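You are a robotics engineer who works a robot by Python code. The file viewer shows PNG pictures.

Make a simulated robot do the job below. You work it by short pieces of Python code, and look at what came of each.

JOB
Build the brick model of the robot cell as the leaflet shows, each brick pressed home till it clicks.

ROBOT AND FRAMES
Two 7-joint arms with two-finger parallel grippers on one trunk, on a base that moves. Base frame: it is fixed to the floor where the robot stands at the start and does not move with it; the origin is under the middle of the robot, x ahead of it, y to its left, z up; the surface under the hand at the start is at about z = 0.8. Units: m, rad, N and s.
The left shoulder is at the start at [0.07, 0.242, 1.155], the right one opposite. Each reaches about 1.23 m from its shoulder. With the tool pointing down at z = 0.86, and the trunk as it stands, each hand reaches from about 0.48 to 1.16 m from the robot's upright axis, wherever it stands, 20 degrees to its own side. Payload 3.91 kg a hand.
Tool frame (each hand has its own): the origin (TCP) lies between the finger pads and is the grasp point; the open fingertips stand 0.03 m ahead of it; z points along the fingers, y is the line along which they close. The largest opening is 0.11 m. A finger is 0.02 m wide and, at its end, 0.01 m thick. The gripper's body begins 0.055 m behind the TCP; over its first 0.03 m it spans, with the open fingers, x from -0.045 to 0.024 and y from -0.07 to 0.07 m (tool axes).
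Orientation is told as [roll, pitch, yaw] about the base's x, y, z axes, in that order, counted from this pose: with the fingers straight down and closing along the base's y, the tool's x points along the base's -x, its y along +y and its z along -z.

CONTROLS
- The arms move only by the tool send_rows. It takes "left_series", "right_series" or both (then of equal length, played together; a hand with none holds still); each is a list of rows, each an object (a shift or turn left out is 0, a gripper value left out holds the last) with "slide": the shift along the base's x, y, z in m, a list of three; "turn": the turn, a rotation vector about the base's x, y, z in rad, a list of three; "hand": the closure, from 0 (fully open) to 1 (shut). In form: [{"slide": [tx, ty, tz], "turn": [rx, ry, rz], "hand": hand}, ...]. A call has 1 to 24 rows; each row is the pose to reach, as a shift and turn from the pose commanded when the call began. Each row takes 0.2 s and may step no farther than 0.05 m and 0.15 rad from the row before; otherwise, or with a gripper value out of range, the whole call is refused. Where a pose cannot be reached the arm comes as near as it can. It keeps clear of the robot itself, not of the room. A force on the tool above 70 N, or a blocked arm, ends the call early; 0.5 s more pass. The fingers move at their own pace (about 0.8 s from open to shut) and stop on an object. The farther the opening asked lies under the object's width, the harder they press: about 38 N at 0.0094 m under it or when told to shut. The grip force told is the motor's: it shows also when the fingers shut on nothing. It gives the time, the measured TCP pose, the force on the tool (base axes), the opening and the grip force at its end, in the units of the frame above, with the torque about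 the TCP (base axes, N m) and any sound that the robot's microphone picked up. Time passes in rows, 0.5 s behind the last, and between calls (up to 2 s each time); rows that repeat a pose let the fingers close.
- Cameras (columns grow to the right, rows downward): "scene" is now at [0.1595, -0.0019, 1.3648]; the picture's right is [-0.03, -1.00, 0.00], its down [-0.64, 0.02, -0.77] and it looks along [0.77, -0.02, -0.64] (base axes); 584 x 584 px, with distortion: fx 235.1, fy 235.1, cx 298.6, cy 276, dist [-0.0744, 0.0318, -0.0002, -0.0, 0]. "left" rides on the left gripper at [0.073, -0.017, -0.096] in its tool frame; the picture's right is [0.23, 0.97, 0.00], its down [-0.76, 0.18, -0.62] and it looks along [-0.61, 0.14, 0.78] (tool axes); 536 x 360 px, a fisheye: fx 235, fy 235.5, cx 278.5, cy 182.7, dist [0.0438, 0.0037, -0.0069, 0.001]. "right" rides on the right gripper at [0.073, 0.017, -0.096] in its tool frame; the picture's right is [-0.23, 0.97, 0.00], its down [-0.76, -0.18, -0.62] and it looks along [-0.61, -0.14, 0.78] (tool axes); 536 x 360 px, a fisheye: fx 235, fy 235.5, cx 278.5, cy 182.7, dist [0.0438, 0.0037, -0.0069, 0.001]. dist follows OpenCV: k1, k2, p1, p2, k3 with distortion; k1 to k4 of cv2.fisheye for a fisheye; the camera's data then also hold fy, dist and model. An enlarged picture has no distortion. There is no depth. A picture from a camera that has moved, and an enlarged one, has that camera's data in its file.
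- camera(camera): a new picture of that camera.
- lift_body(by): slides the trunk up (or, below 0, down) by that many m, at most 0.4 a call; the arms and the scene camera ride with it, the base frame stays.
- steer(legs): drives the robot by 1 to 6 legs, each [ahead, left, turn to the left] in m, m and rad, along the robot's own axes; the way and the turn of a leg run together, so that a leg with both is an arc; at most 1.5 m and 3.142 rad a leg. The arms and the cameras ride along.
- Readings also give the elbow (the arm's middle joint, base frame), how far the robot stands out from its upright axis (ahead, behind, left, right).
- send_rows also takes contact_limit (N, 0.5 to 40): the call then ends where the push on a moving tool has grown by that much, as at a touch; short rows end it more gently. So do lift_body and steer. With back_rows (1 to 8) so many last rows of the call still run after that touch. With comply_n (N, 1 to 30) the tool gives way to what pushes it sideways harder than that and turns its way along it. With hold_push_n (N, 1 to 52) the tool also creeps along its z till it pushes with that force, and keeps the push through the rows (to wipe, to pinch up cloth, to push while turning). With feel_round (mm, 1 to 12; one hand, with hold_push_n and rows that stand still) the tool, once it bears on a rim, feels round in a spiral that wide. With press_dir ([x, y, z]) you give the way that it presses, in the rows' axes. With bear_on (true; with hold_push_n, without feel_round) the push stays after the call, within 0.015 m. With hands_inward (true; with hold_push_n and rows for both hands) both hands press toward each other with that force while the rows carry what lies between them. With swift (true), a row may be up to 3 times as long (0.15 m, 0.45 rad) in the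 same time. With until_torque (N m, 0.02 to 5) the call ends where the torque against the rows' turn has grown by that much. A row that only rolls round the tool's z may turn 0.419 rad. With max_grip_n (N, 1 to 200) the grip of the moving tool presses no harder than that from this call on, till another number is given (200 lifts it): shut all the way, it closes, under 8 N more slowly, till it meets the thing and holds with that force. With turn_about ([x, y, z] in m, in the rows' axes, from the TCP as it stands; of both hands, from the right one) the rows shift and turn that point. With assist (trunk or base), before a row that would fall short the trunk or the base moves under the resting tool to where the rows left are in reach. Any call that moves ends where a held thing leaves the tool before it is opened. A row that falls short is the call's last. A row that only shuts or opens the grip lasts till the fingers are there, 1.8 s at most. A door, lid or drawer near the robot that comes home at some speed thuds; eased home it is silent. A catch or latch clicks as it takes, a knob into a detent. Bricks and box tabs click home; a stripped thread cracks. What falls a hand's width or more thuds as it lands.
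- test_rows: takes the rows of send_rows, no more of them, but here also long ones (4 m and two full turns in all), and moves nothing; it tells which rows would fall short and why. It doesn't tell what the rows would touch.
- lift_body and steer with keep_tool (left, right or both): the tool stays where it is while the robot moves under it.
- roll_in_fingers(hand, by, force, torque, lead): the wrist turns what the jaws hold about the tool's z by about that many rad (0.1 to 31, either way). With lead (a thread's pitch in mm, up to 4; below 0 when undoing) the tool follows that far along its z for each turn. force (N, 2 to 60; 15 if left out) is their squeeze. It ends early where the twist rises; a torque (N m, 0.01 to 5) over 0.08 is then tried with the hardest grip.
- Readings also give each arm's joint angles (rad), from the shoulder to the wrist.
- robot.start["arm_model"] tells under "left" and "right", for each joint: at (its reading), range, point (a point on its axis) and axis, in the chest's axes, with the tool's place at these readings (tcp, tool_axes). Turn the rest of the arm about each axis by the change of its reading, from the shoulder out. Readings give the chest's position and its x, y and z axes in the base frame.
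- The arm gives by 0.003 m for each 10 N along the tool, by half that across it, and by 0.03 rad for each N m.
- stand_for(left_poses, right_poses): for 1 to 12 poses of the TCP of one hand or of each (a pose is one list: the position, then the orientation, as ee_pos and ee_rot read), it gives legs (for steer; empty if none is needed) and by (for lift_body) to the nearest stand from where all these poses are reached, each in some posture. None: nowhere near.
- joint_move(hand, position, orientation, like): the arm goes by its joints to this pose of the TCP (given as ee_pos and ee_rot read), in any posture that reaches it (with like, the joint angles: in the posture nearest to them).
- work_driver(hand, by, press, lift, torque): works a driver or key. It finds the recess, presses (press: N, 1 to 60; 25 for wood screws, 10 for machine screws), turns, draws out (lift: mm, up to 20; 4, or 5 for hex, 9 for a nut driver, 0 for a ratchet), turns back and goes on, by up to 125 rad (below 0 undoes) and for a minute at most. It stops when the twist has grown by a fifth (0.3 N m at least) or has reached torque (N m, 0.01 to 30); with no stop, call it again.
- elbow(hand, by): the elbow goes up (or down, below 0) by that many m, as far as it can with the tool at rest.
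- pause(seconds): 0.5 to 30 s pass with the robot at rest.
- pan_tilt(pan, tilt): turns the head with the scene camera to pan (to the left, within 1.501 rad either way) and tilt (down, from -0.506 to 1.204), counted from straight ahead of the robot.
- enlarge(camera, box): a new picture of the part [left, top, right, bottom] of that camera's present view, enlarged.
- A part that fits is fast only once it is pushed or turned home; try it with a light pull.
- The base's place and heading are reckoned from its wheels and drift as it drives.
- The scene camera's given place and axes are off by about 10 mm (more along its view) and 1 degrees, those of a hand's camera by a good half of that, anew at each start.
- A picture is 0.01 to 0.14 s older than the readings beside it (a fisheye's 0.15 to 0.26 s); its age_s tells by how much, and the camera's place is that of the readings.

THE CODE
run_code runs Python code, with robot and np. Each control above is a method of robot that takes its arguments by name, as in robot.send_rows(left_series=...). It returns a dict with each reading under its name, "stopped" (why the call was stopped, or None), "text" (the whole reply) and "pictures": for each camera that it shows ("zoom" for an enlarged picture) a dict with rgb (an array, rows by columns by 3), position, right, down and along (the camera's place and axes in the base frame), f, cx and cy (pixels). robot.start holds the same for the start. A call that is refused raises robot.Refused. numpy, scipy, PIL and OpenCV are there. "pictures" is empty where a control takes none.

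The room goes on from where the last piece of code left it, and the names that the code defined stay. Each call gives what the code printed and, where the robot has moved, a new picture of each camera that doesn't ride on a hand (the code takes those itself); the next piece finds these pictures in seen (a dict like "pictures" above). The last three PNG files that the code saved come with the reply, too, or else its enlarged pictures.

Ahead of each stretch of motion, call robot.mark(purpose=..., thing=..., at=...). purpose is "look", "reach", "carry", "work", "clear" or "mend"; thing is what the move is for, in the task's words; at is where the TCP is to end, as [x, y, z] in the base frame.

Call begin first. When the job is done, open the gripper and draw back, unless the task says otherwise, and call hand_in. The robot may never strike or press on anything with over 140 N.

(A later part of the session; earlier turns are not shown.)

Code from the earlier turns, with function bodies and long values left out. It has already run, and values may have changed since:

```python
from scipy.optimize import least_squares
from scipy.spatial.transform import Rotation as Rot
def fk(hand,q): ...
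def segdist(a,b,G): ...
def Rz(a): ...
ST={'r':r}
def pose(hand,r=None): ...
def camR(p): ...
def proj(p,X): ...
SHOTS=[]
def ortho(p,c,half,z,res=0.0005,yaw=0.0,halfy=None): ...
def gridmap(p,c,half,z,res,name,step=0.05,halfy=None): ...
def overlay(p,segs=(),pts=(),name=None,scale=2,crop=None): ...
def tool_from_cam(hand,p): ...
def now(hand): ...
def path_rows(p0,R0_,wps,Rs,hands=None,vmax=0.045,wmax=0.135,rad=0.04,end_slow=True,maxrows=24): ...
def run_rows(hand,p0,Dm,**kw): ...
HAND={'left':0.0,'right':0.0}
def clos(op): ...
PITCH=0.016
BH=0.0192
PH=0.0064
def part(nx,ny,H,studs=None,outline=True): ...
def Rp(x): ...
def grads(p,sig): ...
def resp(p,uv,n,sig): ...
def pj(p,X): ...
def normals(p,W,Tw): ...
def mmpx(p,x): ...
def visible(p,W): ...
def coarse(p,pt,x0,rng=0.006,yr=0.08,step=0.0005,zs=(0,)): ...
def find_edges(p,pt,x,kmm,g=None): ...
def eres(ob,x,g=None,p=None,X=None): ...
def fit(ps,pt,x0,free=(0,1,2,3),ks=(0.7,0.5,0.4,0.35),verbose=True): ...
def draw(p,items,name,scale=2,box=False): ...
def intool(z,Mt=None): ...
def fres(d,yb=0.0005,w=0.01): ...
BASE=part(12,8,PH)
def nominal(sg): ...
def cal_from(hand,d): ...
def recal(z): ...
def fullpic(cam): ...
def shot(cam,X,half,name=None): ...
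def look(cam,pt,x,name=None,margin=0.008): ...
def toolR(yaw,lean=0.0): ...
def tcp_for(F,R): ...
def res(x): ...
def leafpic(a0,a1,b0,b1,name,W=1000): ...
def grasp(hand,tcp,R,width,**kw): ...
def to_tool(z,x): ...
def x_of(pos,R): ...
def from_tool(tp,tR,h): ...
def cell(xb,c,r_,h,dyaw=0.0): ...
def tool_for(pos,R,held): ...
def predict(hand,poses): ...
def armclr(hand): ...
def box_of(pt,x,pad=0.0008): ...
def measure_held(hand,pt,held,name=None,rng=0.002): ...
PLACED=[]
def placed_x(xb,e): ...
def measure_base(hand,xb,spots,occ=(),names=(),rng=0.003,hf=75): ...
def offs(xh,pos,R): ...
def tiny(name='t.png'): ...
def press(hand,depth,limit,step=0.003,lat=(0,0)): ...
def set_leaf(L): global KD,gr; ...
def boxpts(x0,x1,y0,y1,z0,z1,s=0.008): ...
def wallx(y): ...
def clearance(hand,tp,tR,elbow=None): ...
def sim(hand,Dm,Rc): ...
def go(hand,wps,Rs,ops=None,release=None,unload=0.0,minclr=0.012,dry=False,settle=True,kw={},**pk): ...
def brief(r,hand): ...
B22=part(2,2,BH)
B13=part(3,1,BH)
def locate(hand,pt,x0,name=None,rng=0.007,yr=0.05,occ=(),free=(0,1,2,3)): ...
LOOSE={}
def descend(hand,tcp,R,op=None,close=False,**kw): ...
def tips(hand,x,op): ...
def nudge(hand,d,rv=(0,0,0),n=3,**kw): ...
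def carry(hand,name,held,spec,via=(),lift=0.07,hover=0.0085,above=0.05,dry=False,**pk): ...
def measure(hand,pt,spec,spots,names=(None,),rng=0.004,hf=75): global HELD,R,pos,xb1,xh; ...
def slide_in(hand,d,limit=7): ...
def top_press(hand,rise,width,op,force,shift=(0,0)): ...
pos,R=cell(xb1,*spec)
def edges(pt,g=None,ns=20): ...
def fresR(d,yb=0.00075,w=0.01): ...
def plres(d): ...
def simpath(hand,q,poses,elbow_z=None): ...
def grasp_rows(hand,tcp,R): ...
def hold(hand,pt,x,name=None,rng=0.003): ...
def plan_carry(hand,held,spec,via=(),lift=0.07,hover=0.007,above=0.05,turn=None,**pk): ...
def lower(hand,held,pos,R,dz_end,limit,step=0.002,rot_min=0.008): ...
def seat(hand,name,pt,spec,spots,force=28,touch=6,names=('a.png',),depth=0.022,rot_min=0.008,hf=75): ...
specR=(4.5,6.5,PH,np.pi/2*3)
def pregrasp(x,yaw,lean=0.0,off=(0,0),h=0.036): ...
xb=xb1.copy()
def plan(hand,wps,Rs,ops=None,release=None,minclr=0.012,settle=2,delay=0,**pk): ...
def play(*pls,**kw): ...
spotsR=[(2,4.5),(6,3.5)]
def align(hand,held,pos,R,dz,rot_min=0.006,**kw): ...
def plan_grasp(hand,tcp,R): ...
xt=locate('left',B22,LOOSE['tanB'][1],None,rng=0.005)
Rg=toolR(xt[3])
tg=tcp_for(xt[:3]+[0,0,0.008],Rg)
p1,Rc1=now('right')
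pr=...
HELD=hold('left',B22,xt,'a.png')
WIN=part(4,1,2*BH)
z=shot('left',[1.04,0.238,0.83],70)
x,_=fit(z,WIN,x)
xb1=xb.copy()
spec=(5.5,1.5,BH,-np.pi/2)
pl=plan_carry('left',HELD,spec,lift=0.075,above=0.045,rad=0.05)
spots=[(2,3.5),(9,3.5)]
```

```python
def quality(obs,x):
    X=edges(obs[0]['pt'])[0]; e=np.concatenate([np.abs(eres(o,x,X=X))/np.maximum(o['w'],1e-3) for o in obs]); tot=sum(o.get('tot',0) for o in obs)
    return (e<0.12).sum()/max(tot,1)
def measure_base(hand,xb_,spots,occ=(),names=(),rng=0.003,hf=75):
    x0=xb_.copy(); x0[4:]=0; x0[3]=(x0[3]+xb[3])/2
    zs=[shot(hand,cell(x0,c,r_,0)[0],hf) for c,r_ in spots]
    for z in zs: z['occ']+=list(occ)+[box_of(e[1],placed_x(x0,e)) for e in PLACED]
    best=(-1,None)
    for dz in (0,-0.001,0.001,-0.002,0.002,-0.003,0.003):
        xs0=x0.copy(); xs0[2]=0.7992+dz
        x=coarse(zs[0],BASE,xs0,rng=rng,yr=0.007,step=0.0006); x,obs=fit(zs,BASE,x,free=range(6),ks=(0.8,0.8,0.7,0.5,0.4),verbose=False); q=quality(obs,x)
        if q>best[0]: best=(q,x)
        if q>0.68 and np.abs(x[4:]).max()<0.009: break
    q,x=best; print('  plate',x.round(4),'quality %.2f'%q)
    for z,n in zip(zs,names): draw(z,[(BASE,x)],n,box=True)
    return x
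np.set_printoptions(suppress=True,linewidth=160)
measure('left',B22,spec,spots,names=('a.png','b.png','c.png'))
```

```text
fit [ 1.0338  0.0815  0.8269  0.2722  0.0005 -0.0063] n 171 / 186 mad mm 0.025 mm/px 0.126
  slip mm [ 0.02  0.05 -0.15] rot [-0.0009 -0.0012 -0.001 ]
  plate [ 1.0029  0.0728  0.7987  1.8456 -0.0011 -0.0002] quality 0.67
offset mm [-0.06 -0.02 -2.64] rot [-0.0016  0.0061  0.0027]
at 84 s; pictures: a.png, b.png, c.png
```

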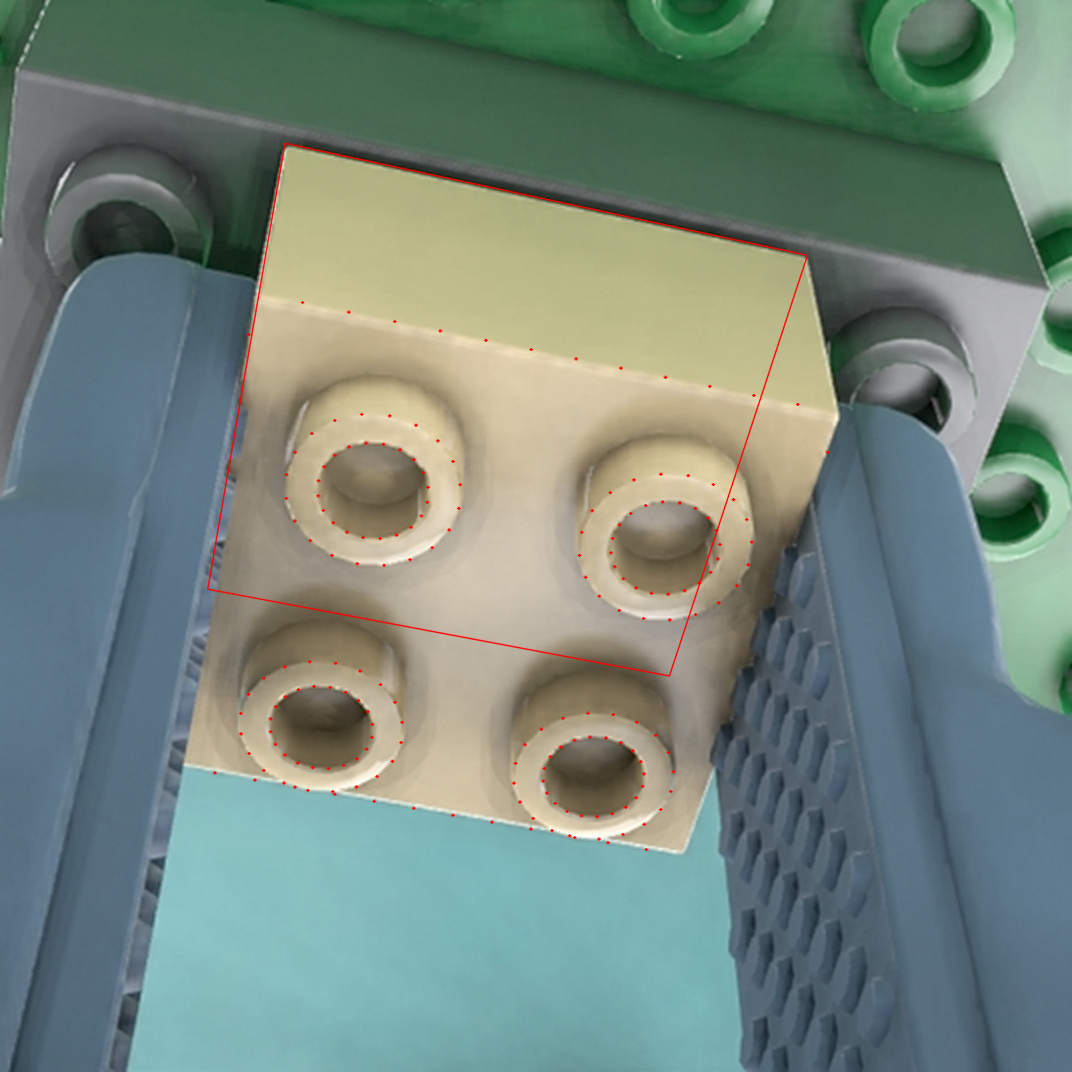

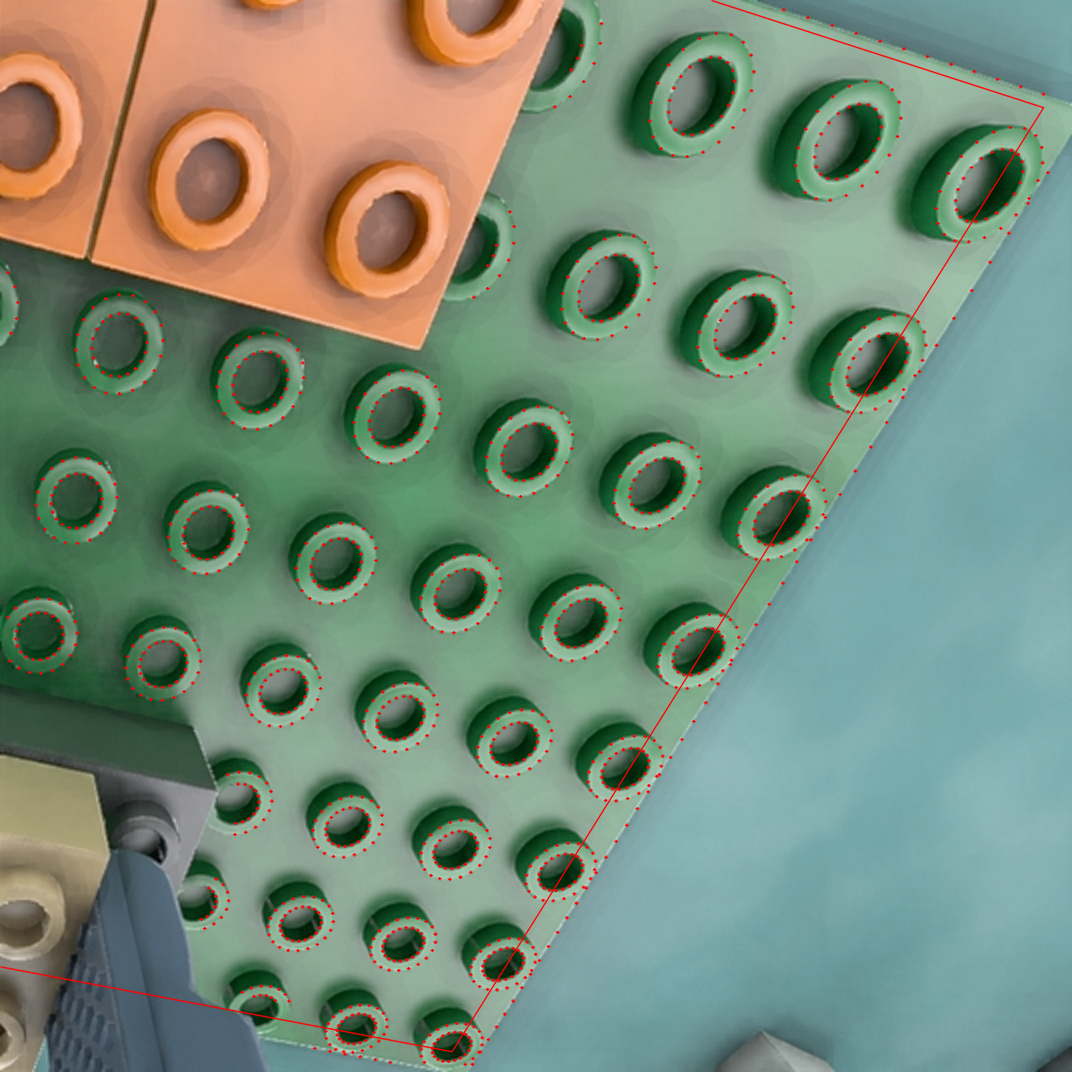

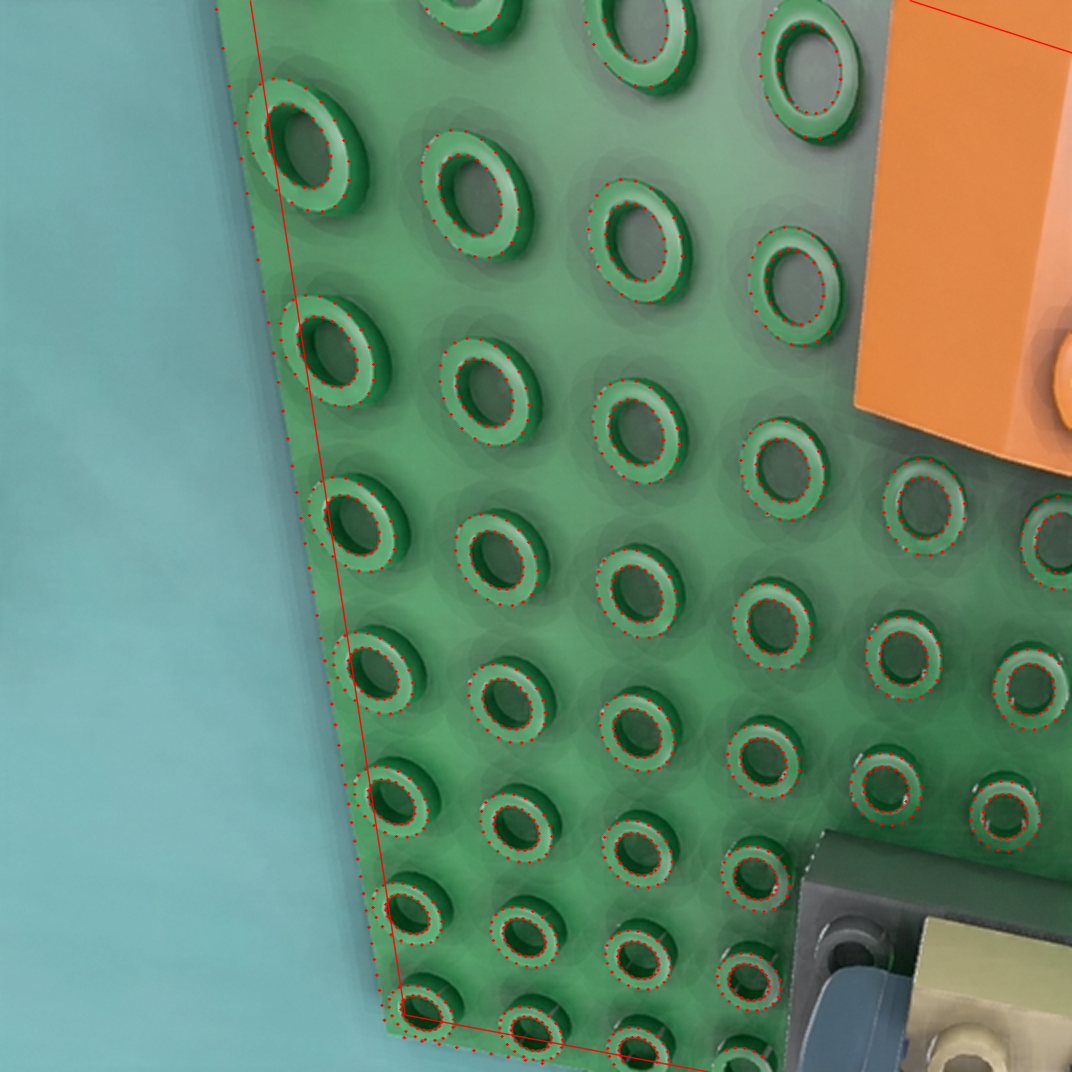

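```python
r=press('left',0.022,28); measure('left',B22,spec,spots,names=('a.png',))
PLACED.append(('tan 2x2 low',B22,*spec))
```

```text
t 85.8 pos [1.034, 0.0786, 0.862] rot [0.004, -0.008, 0.266] F [1.1, 0.4, 3.5] T [0.0, -0.04, 0.01] open 0.0304 37.9 elbow [0.8452, 0.549, 1.1181] stop stopped in row 7 (left hand): the force on the tool changed by as much as w
  >> ['heard: click']
fit [ 1.0339  0.0825  0.8247  0.2705  0.0024 -0.0061] n 175 / 186 mad mm 0.025 mm/px 0.126
  slip mm [-0.01 -0.   -0.01] rot [ 0.0001 -0.0008  0.001 ]
  plate [1.0029 0.0738 0.7991 1.8436 0.0005 0.0001] quality 0.66
offset mm [-0.17 -0.05 -0.02] rot [-0.0019  0.0062  0.0023]
at 86 s; pictures: scene, a.png
```

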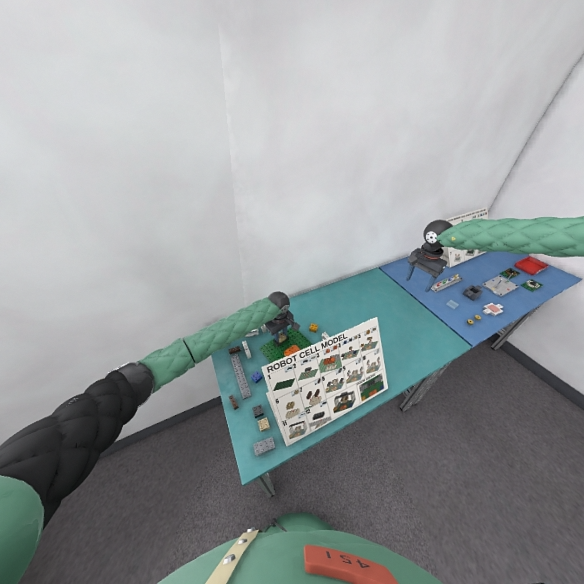

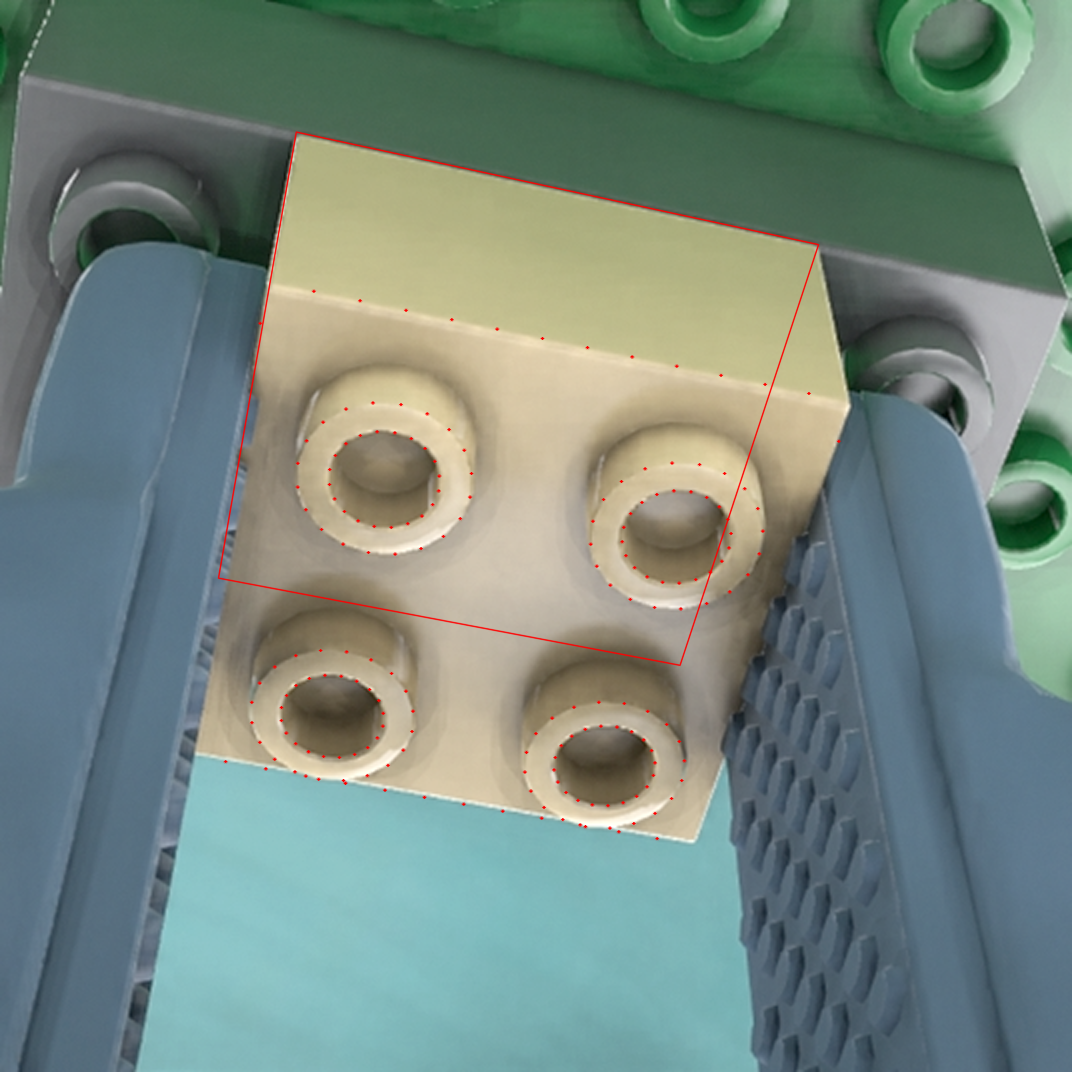

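```python
zs=SHOTS[-2:]; X=edges(BASE)[0]; x=xb1.copy()
def zoomed(z,a):
    q=dict(z); q['f']=z['f']*(1+a[0]); q['cx']=z['cx']+z['f']*a[1]; q['cy']=z['cy']+z['f']*a[2]; return q
a=np.zeros(3)
for it in range(4):
    obs=[find_edges(zoomed(z,a),BASE,x,0.6) for z in zs]
    def f(d): return np.concatenate([eres(o,x+d[:6]*1e-3,X=X,p=zoomed(z,a+d[6:]*1e-3)) for o,z in zip(obs,zs)])
    s=least_squares(f,np.zeros(9),loss='cauchy',f_scale=0.07); x=x+s.x[:6]*1e-3; a=a+s.x[6:]*1e-3
    print(a.round(4),x.round(4),np.median(np.abs(s.fun)).round(4),len(s.fun))
# residual field per stud
for o,z in zip(obs,zs):
    q=zoomed(z,a); W=X[o['idx']]@Rp(x).T+x[:3]; e=((pj(q,W)-o['uv'])*o['n']).sum(1); sid=o['idx']//40; out=[]
    for k in np.unique(sid):
        m=(sid==k)&(o['idx']<96*40)
        if m.sum()>25:
            d=np.linalg.lstsq(o['n'][m],e[m],rcond=None)[0]; out.append(d)
    print(np.round(np.sqrt((np.array(out)**2).mean(0)),2),'px rms over',len(out))
tiny()
```

```text
[-0.0055  0.0002 -0.005 ] [ 1.003   0.0738  0.8001  1.8436  0.0028 -0.0042] 0.047 2378
[-0.0057  0.0002 -0.0051] [ 1.003   0.0738  0.8002  1.8436  0.0029 -0.0043] 0.0474 2376
[-0.0055  0.0002 -0.0049] [ 1.003   0.0738  0.8001  1.8436  0.0028 -0.0042] 0.0474 2376
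[-0.0058  0.0002 -0.0052] [ 1.003   0.0738  0.8002  1.8436  0.0029 -0.0044] 0.0471 2376
[0.14 0.17] px rms over 30
[0.18 0.14] px rms over 29
at 86 s; pictures: t.png
```

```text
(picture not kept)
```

```python
_edges2=edges
def edges(pt,g=None,ns=20):
    if 'custom' in pt: return pt['custom'][ns]
    return _edges2(pt,g,ns)
def build_model():
    cus={}
    for ns in (12,20):
        A=[list(_edges2(BASE,None,ns))]
        for e in PLACED:
            X,Tn,k=_edges2(e[1],None,ns); p_,R_=cell(np.zeros(6),*e[2:6]); A.append([X@R_.T+p_,Tn@R_.T,k])
        X,Tn,k=[np.concatenate([a[i] for a in A]) for i in range(3)]; keep=np.ones(len(X),bool)
        for e in PLACED:
            p_,R_=cell(np.zeros(6),*e[2:6]); L=(X-p_)@R_
            keep&=~((np.abs(L[:,0])<e[1]['nx']*PITCH/2+1e-4)&(np.abs(L[:,1])<e[1]['ny']*PITCH/2+1e-4)&(L[:,2]>-1e-4)&(L[:,2]<e[1]['H']-1e-4))
        cus[ns]=(X[keep],Tn[keep],k[keep])
    return dict(BASE,custom=cus)
def body_box(pt,x):
    R=Rp(x); h=pt['H']/2
    return (x[:3]+R@np.array([0,0,h-0.0002]),R,np.array([pt['nx']*PITCH/2-0.0004,pt['ny']*PITCH/2-0.0004,h-0.0002]))
def measure_base(hand,xb_,spots,occ=(),names=(),rng=0.003,hf=75):
    x0=xb_.copy(); x0[4:]=0; x0[3]=(x0[3]+xb[3])/2; M=build_model()
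    zs=[shot(hand,cell(x0,s_[0],s_[1],s_[2] if len(s_)>2 else 0)[0],s_[3] if len(s_)>3 else hf) for s_ in spots]
    for z in zs: z['occ']+=list(occ)+[body_box(e[1],placed_x(x0,e)) for e in PLACED]
    best=(-1,None)
    for dz in (0,-0.001,0.001,-0.002,0.002,-0.003,0.003):
        xs0=x0.copy(); xs0[2]=0.7992+dz
        x=coarse(zs[0],M,xs0,rng=rng,yr=0.007,step=0.0006); x,obs=fit(zs,M,x,free=range(6),ks=(0.8,0.8,0.7,0.5,0.4),verbose=False); q=quality(obs,x)
        if q>best[0]: best=(q,x)
        if q>0.64 and np.abs(x[4:]).max()<0.008: break
    q,x=best; print('  plate',x.round(4),'quality %.2f'%q)
    for z,n in zip(zs,names): draw(z,[(M,x)],n)
    return x
measure('left',B22,spec,spots)
def update_base():
    global xb
    xb=xb+0.5*(xb1-xb); xb[4:]=0; xb[2]=0.7993
def reach(name,pt,x,yaw,op,release,lean=0.0,via=(),lift=0.055,h=0.036,above=0.045,off=(0,0),turn=None,**pk):
    p0,Rc=now('left'); tg,Rg=pregrasp(x,yaw,lean,off,h)
    lift=np.array(lift,float) if np.ndim(lift) else np.array([0,0,lift])
    wps=[p0+lift]+[np.array(v,float) for v in via]+[tg+[0,0,above],tg]
    L=np.r_[0,np.cumsum([np.linalg.norm(b-a) for a,b in zip(wps[:-2],wps[1:-1])])]; rv=Rot.from_matrix(Rg@Rc.T).as_rotvec()
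    if turn is not None and turn*rv[2]<0: rv=rv*(1-2*np.pi/np.linalg.norm(rv))
    pk.setdefault('rad',0.05)
    pl=plan('left',wps,[rv*l/L[-1] for l in L]+[rv],ops=[release+(op-release)*l/L[-1] for l in L]+[op],release=release,settle=3,**pk)
    pl['name']=name; pl['at']=(tg-[0,0,h-0.008]).round(4).tolist(); return pl
def do_reach(pl):
    robot.mark(purpose='reach',thing=pl['name'],at=pl['at']); return play(pl)
def pick(pt,x,yaw,fz=0.008,lean=0.0,off=(0,0),name=None):
    Rg=toolR(yaw,lean); tg=tcp_for(x[:3]+[off[0],off[1],fz],Rg)
    r=robot.send_rows(left_series=grasp_rows('left',tg,Rg)); brief(r,'left')
    return hold('left',pt,x,name)
update_base()
z=shot('scene',[0.915,0.232,0.81],20); xq=coarse(z,B22,[0.913,0.234,0.8,0.35],rng=0.012,yr=0.15,step=0.001); xq,_=fit(z,B22,xq,free=(0,1,3)); xq[:2]+=[0.001,-0.003]
pl=reach('blue 2x2 brick',B22,xq,xq[3],0.044,0.042,lift=0.05); r=do_reach(pl)
xq=locate('left',B22,xq,'a.png')
HELD=pick(B22,xq,xq[3],name='b.png')
```

```text
fit [ 1.0339  0.0824  0.8246  0.2701  0.0016 -0.0042] n 175 / 186 mad mm 0.026 mm/px 0.129
  slip mm [ 0.01 -0.04  0.13] rot [0.0003 0.0021 0.0004]
  plate [1.0029 0.0738 0.7991 1.8437 0.0006 0.0005] quality 0.66
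offset mm [-0.15 -0.01  0.11] rot [-0.001   0.0047  0.0027]
fit [0.9124 0.2298 0.8    0.3793 0.     0.    ] n 194 / 208 mad mm 0.064 mm/px 0.281
  plan: 12 rows, hand-leaflet 0.046, forearm-leaflet 0.073, wall 0.177, ik err 0.0000, elbow end [0.79 0.71 1.11] q [ 0.55  0.66 -1.1   1.82  0.78 -1.51  1.75]
t 89.1 pos [0.9143, 0.2243, 0.8644] rot [-0.001, 0.002, 0.382] F [-0.5, -0.9, 0.6] T [0.0, -0.01, 0.0] open 0.0445 0.1 elbow [0.7853, 0.7156, 1.113] stop 
  actual clearance [0.047 0.075 0.282] miss mm [ 1.  -0.4 -0.1]
fit [0.9131 0.2291 0.7994 0.3826 0.     0.    ] n 206 / 208 mad mm 0.038 mm/px 0.146
t 91.0 pos [0.9113, 0.2282, 0.8372] rot [0.002, 0.004, 0.381] F [-0.2, 0.8, 1.1] T [0.04, 0.02, -0.03] open 0.0306 38.1 elbow [0.7761, 0.7125, 1.1032] stop 
fit [ 0.913   0.2305  0.7998  0.3829 -0.0045  0.0038] n 178 / 187 mad mm 0.039 mm/px 0.127
  in hand mm [-1.81 -0.04 37.76] up in tool [-0.      0.0039 -1.    ] x in tool [-1.      0.0017  0.    ]
at 91 s; pictures: scene, a.png, b.png
```

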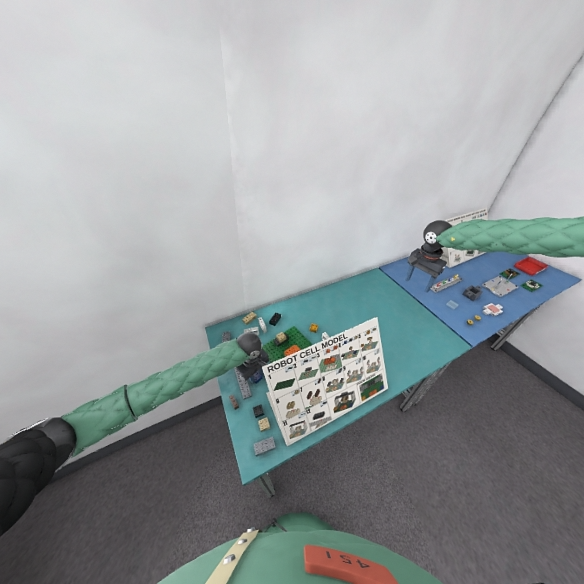

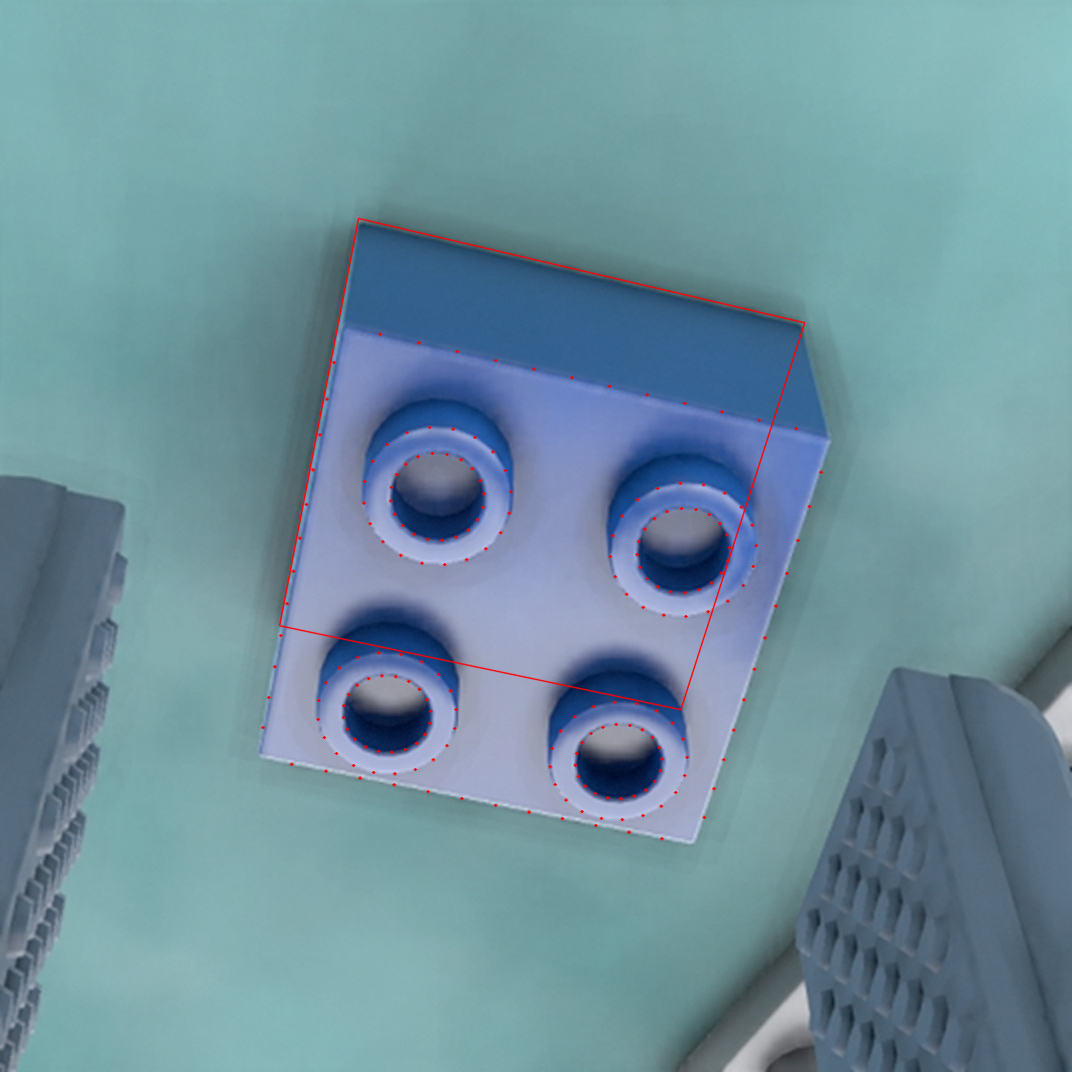

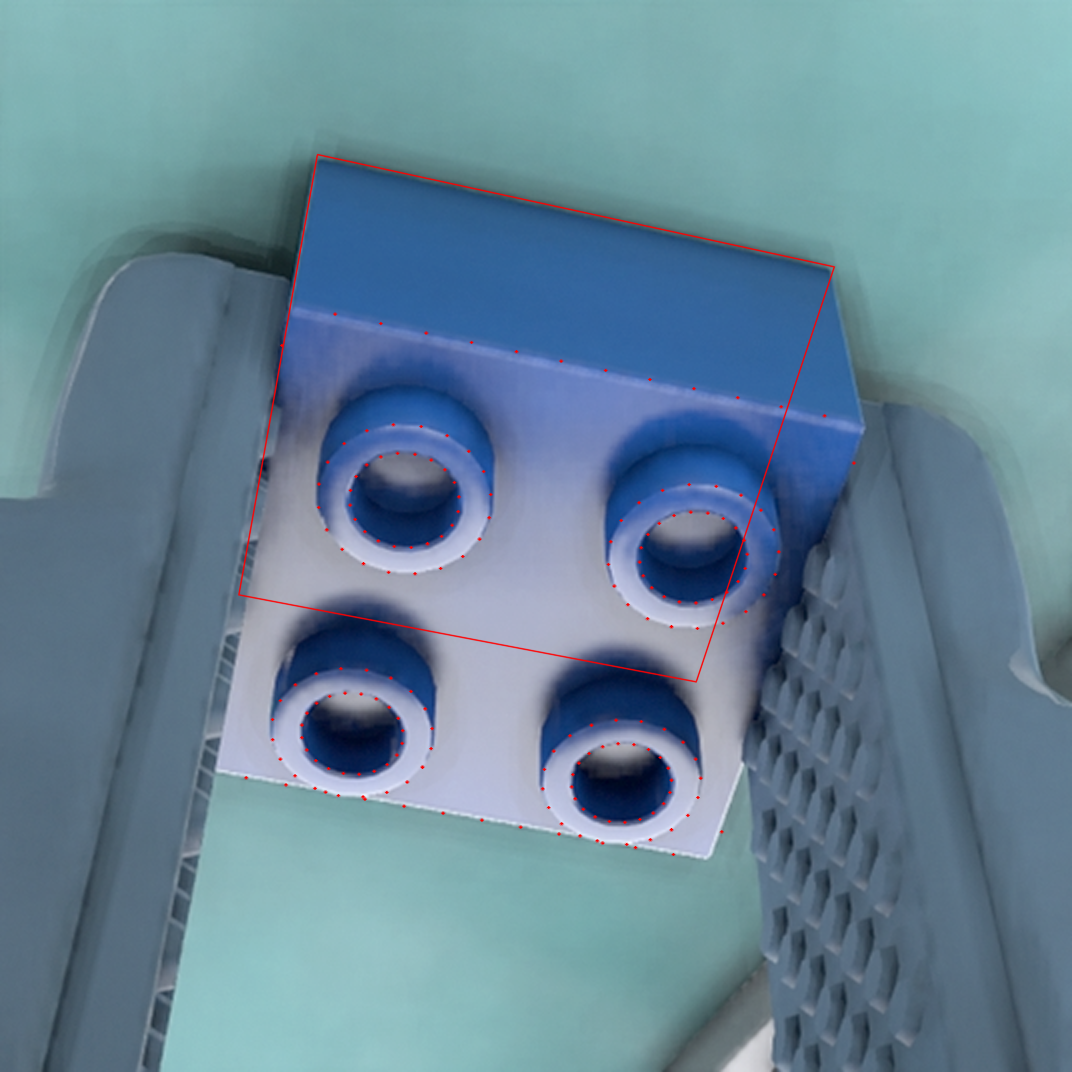

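```python
spec=(10.5,6.5,0.0,-np.pi/2)
pl=plan_carry('left',HELD,spec,lift=0.07,above=0.055,rad=0.05)
q=np.array(ST['r']['left_joint angles']); p0,Rc=now('left')
for ez in (None,1.2,1.25):
    print(ez); q1=simpath('left',q,[(p0,Rc)],elbow_z=ez)
    simpath('left',q1,[([0.95,0.1,0.9],toolR(0.3)),([0.978,-0.018,0.844],toolR(0.27)),([1.04,-0.075,0.838],toolR(0)),([0.95,-0.10,0.855],toolR(-1.5))])
```

```text
plan: 14 rows, hand-leaflet 0.045, forearm-leaflet 0.047, wall 0.236, ik err 0.0000, elbow end [0.83 0.45 1.11] q [ 0.76  0.22 -1.17  1.28  0.77 -1.49  1.59]
None
   [0.912 0.23  0.838] err 0.0000 elbow [0.78 0.71 1.11] clr [0.042 0.08  0.284] q [ 0.52  0.65 -1.11  1.77  0.76 -1.47  1.73]
   [0.95 0.1  0.9 ] err 0.0000 elbow [0.83 0.58 1.11] clr [0.075 0.073 0.257] q [ 0.68  0.45 -1.12  1.63  0.8  -1.58  1.68]
   [ 0.978 -0.018  0.844] err 0.0000 elbow [0.82 0.45 1.11] clr [0.088 0.046 0.236] q [ 0.75  0.21 -1.16  1.27  0.76 -1.48  1.58]
   [ 1.04  -0.075  0.838] err 0.0000 elbow [0.84 0.37 1.14] clr [0.121 0.049 0.182] q [ 0.86  0.07 -1.19  0.95  0.83 -1.38  1.19]
   [ 0.95  -0.1    0.855] err 0.0000 elbow [0.86 0.38 1.17] clr [0.058 0.052 0.258] q [ 0.94  0.11 -1.45  1.15  0.97 -1.36 -0.05]
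1.2
   [0.912 0.23  0.838] err 0.0000 elbow [0.86 0.7  1.19] clr [0.042 0.082 0.284] q [ 0.81  0.71 -1.5   1.77  0.92 -1.28  1.9 ]
   [0.95 0.1  0.9 ] err 0.0000 elbow [0.9  0.59 1.2 ] clr [0.075 0.1   0.257] q [ 0.93  0.51 -1.47  1.63  1.   -1.39  1.83]
   [ 0.978 -0.018  0.844] err 0.0000 elbow [0.88 0.45 1.18] clr [0.088 0.084 0.236] q [ 0.94  0.26 -1.48  1.27  1.01 -1.32  1.71]
   [ 1.04  -0.075  0.838] err 0.0000 elbow [0.87 0.37 1.2 ] clr [0.121 0.09  0.182] q [ 0.99  0.1  -1.48  0.95  1.08 -1.26  1.28]
   [ 0.95  -0.1    0.855] err 0.0000 elbow [0.89 0.36 1.22] clr [0.058 0.081 0.258] q [ 1.07  0.11 -1.68  1.15  1.16 -1.23  0.02]
1.25
   [0.912 0.23  0.838] err 0.0000 elbow [0.9  0.68 1.24] clr [0.042 0.082 0.282] q [ 0.97  0.7  -1.71  1.77  0.99 -1.18  1.98]
   [0.95 0.1  0.9 ] err 0.0000 elbow [0.93 0.57 1.25] clr [0.075 0.106 0.255] q [ 1.07  0.51 -1.66  1.63  1.1  -1.28  1.9 ]
   [ 0.978 -0.018  0.844] err 0.0000 elbow [0.91 0.44 1.22] clr [0.088 0.102 0.236] q [ 1.04  0.26 -1.65  1.27  1.13 -1.23  1.76]
   [ 1.04  -0.075  0.838] err 0.0000 elbow [0.89 0.36 1.22] clr [0.121 0.11  0.182] q [ 1.07  0.11 -1.64  0.95  1.21 -1.19  1.32]
   [ 0.95  -0.1    0.855] err 0.0000 elbow [0.9  0.35 1.25] clr [0.058 0.087 0.258] q [ 1.14  0.1  -1.8   1.15  1.26 -1.16  0.05]
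at 91 s; pictures: none, as the robot has not moved
```

```python
robot.mark(purpose='carry',thing='blue 2x2 brick',at=pl['at']); r=play(pl)
spots=[(7.5,4),(4,5)]
measure('left',B22,spec,spots,names=(None,'b.png'))
ok=seat('left','blue 2x2 brick',B22,spec,spots)
if ok: PLACED.append(('blue 2x2',B22,*spec)); update_base()
```

```text
t 93.9 pos [0.977, -0.0181, 0.8485] rot [0.003, -0.007, 0.272] F [0.7, 0.7, 0.1] T [0.0, -0.02, -0.01] open 0.0306 38.0 elbow [0.8242, 0.4654, 1.1083] stop 
  actual clearance [0.087 0.047 0.238] miss mm [-1.7 -0.3 -1.8]
fit [ 0.978  -0.0171  0.8108  0.2742 -0.0011 -0.0107] n 182 / 187 mad mm 0.034 mm/px 0.128
  slip mm [-0.19 -0.01  0.11] rot [ 0.0016 -0.0046  0.0011]
  plate [ 1.0008  0.0732  0.7989  1.8445 -0.002   0.0009] quality 0.57
offset mm [-1.74  0.32 -5.24] rot [-0.0009  0.0116 -0.0004]
t 95.4 pos [0.9763, -0.0177, 0.8471] rot [0.01, 0.001, 0.272] F [-0.6, 0.3, -0.6] T [-0.02, -0.01, -0.01] open 0.0306 37.9 elbow [0.8246, 0.4672, 1.105] stop stopped in row 5 (left hand): the force on the tool changed by as much as w
fit [ 0.9777 -0.0164  0.8104  0.2747  0.0056 -0.001 ] n 181 / 187 mad mm 0.037 mm/px 0.127
  slip mm [ 0.07  0.02 -0.07] rot [-0.0017  0.0009 -0.001 ]
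  plate [ 1.0018  0.0723  0.7995  1.844  -0.0008  0.0007] quality 0.56
offset mm [-0.53 -1.27 -4.39] rot [-0.0064  0.0018 -0.0014]
  on top of the studs: slide in
t 97.0 pos [0.9758, -0.0209, 0.8466] rot [0.01, 0.001, 0.274] F [0.5, 0.8, -1.2] T [0.0, 0.06, -0.01] open 0.0306 37.7 elbow [0.8251, 0.464, 1.1064] stop stopped in row 5 (left hand): the force on the tool changed by as much as w
fit [ 0.9785 -0.0184  0.8082  0.2762  0.0078 -0.0017] n 181 / 187 mad mm 0.035 mm/px 0.128
  slip mm [-0.07  0.05  0.06] rot [-0.0016 -0.0015 -0.0008]
  plate [ 1.0027  0.0715  0.7989  1.8478 -0.0009  0.0007] quality 0.58
offset mm [-0.15 -0.19 -2.78] rot [-0.0087  0.0024  0.0007]
t 98.9 pos [0.9769, -0.0204, 0.8441] rot [0.008, 0.001, 0.274] F [1.7, -0.9, 2.3] T [-0.01, -0.01, 0.01] open 0.0306 38.0 elbow [0.8214, 0.4582, 1.1042] stop stopped in row 7 (left hand): the force on the tool changed by as much as w
  >> ['heard: click']
fit [ 0.9792 -0.0187  0.8048  0.2765  0.0066 -0.0026] n 183 / 187 mad mm 0.039 mm/px 0.127
  slip mm [ 0.01 -0.03 -0.02] rot [0.0017 0.     0.0008]
  plate [1.0033 0.0713 0.7986 1.848  0.0008 0.0002] quality 0.58
offset mm [-0.15 -0.16  0.11] rot [-0.0058  0.0028  0.0007]
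clicked True
at 99 s; pictures: scene, b.png, a.png
```

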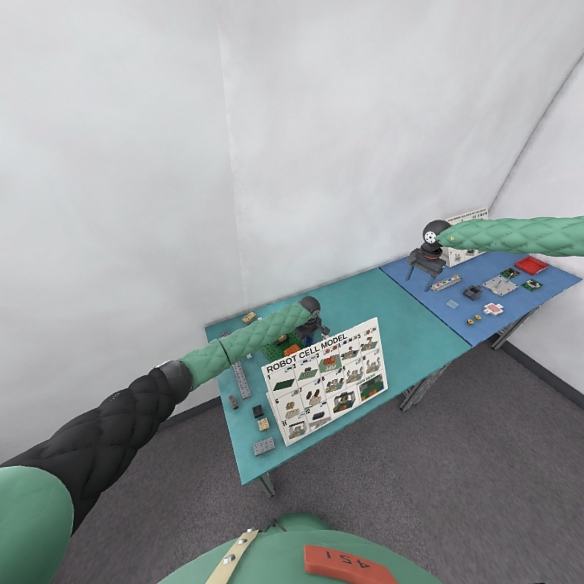

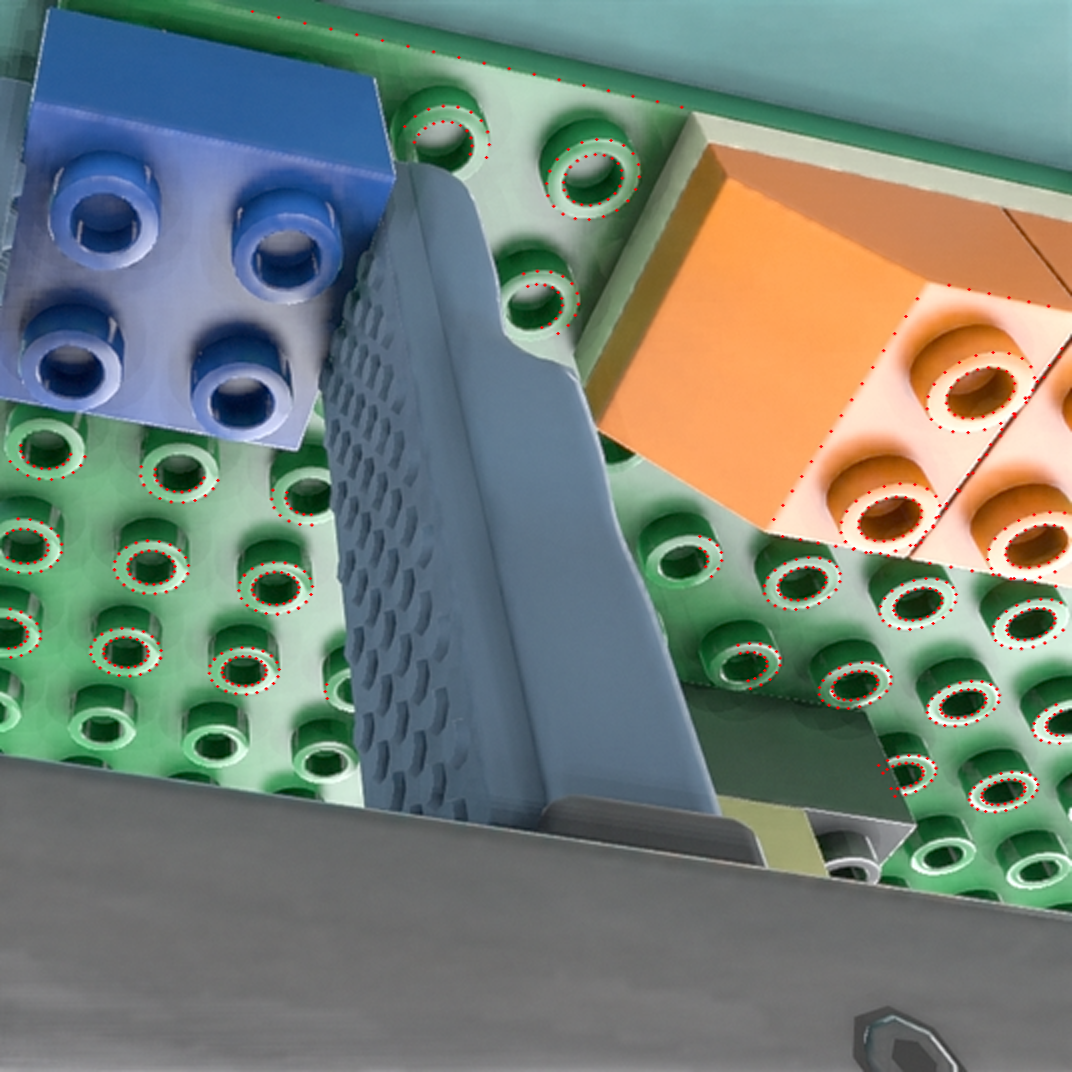

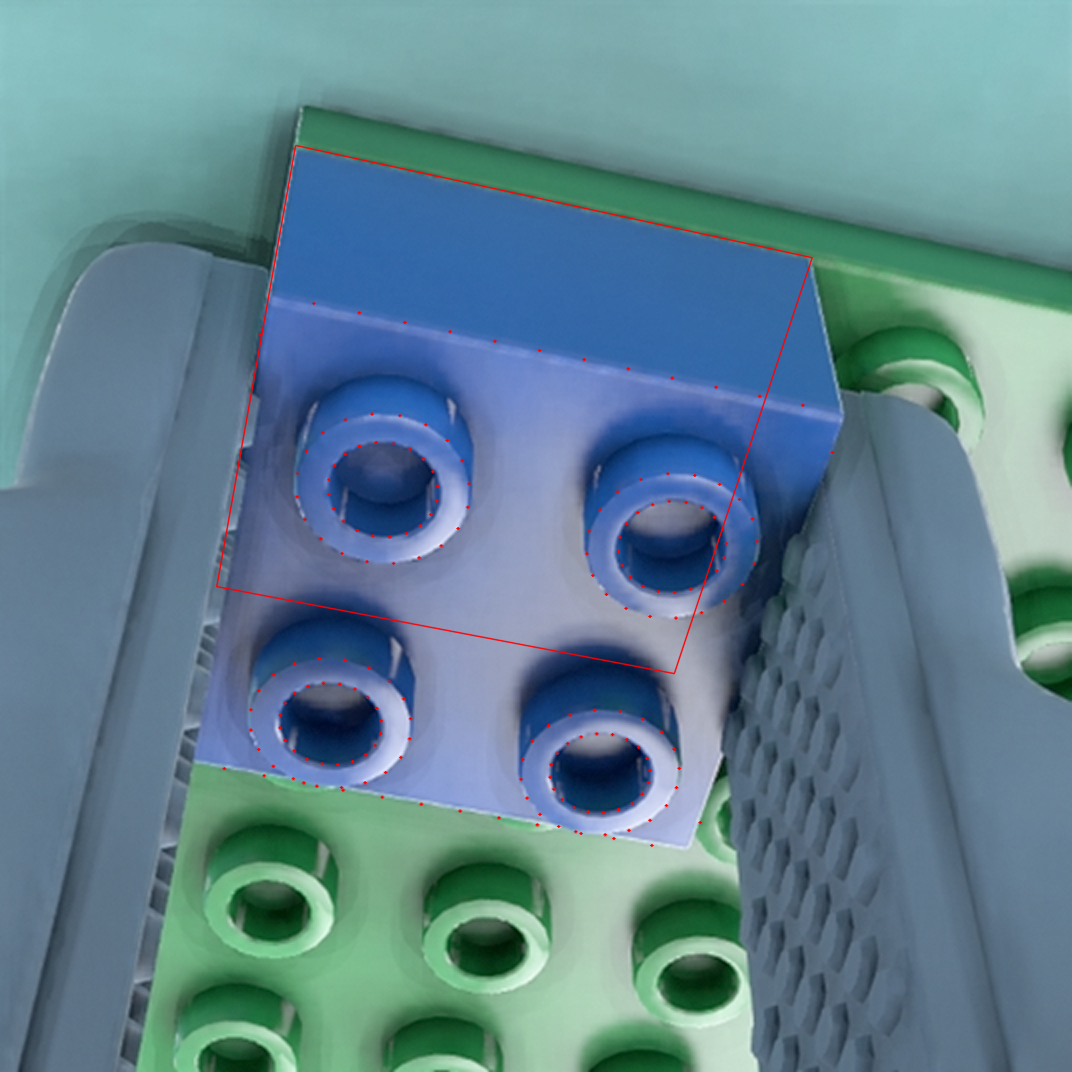

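```python
try:
    LOOSE['winD']=(WIN,locate('left',WIN,[0.95,-0.10,0.8,0.1],'c.png',rng=0.012,yr=0.1))
except Exception as e: print(e)
xk=LOOSE['black22'][1].copy()
pl=reach('black 2x2 brick',B22,xk,xk[3]-np.pi/2,0.040,0.042,lean=0.26,lift=0.06,via=[[0.91,0.30,0.915]],above=0.04,rad=0.06)
r=do_reach(pl)
xk=locate('left',B22,xk,'a.png',rng=0.005); LOOSE['tanA']=(B22,locate('left',B22,LOOSE['tanA'][1],None,rng=0.005))
shot('scene',[0.79,0.26,0.93],60,'b.png');
```

```text
fit [ 0.9467 -0.1026  0.7985  0.1162  0.      0.    ] n 204 / 220 mad mm 0.069 mm/px 0.506
  plan: 21 rows, hand-leaflet 0.025, forearm-leaflet 0.049, wall 0.236, ik err 0.0000, elbow end [0.81 0.79 1.2 ] q [ 0.67  0.88 -1.5   2.08  0.73 -1.06  0.09]
t 103.7 pos [0.786, 0.2645, 0.865] rot [-0.006, -0.252, -1.581] F [-0.4, 0.2, 0.1] T [0.03, 0.03, -0.04] open 0.0403 0.1 elbow [0.8101, 0.7989, 1.1932] stop 
  actual clearance [0.026 0.053 0.363] miss mm [-1.4  0.6  0.5]
fit [ 0.7892  0.2605  0.8    -0.016   0.      0.    ] n 202 / 208 mad mm 0.029 mm/px 0.129
fit [ 0.7396  0.2547  0.7999 -0.0194  0.      0.    ] n 173 / 187 mad mm 0.018 mm/px 0.128
at 104 s; pictures: scene, c.png, a.png, b.png
```

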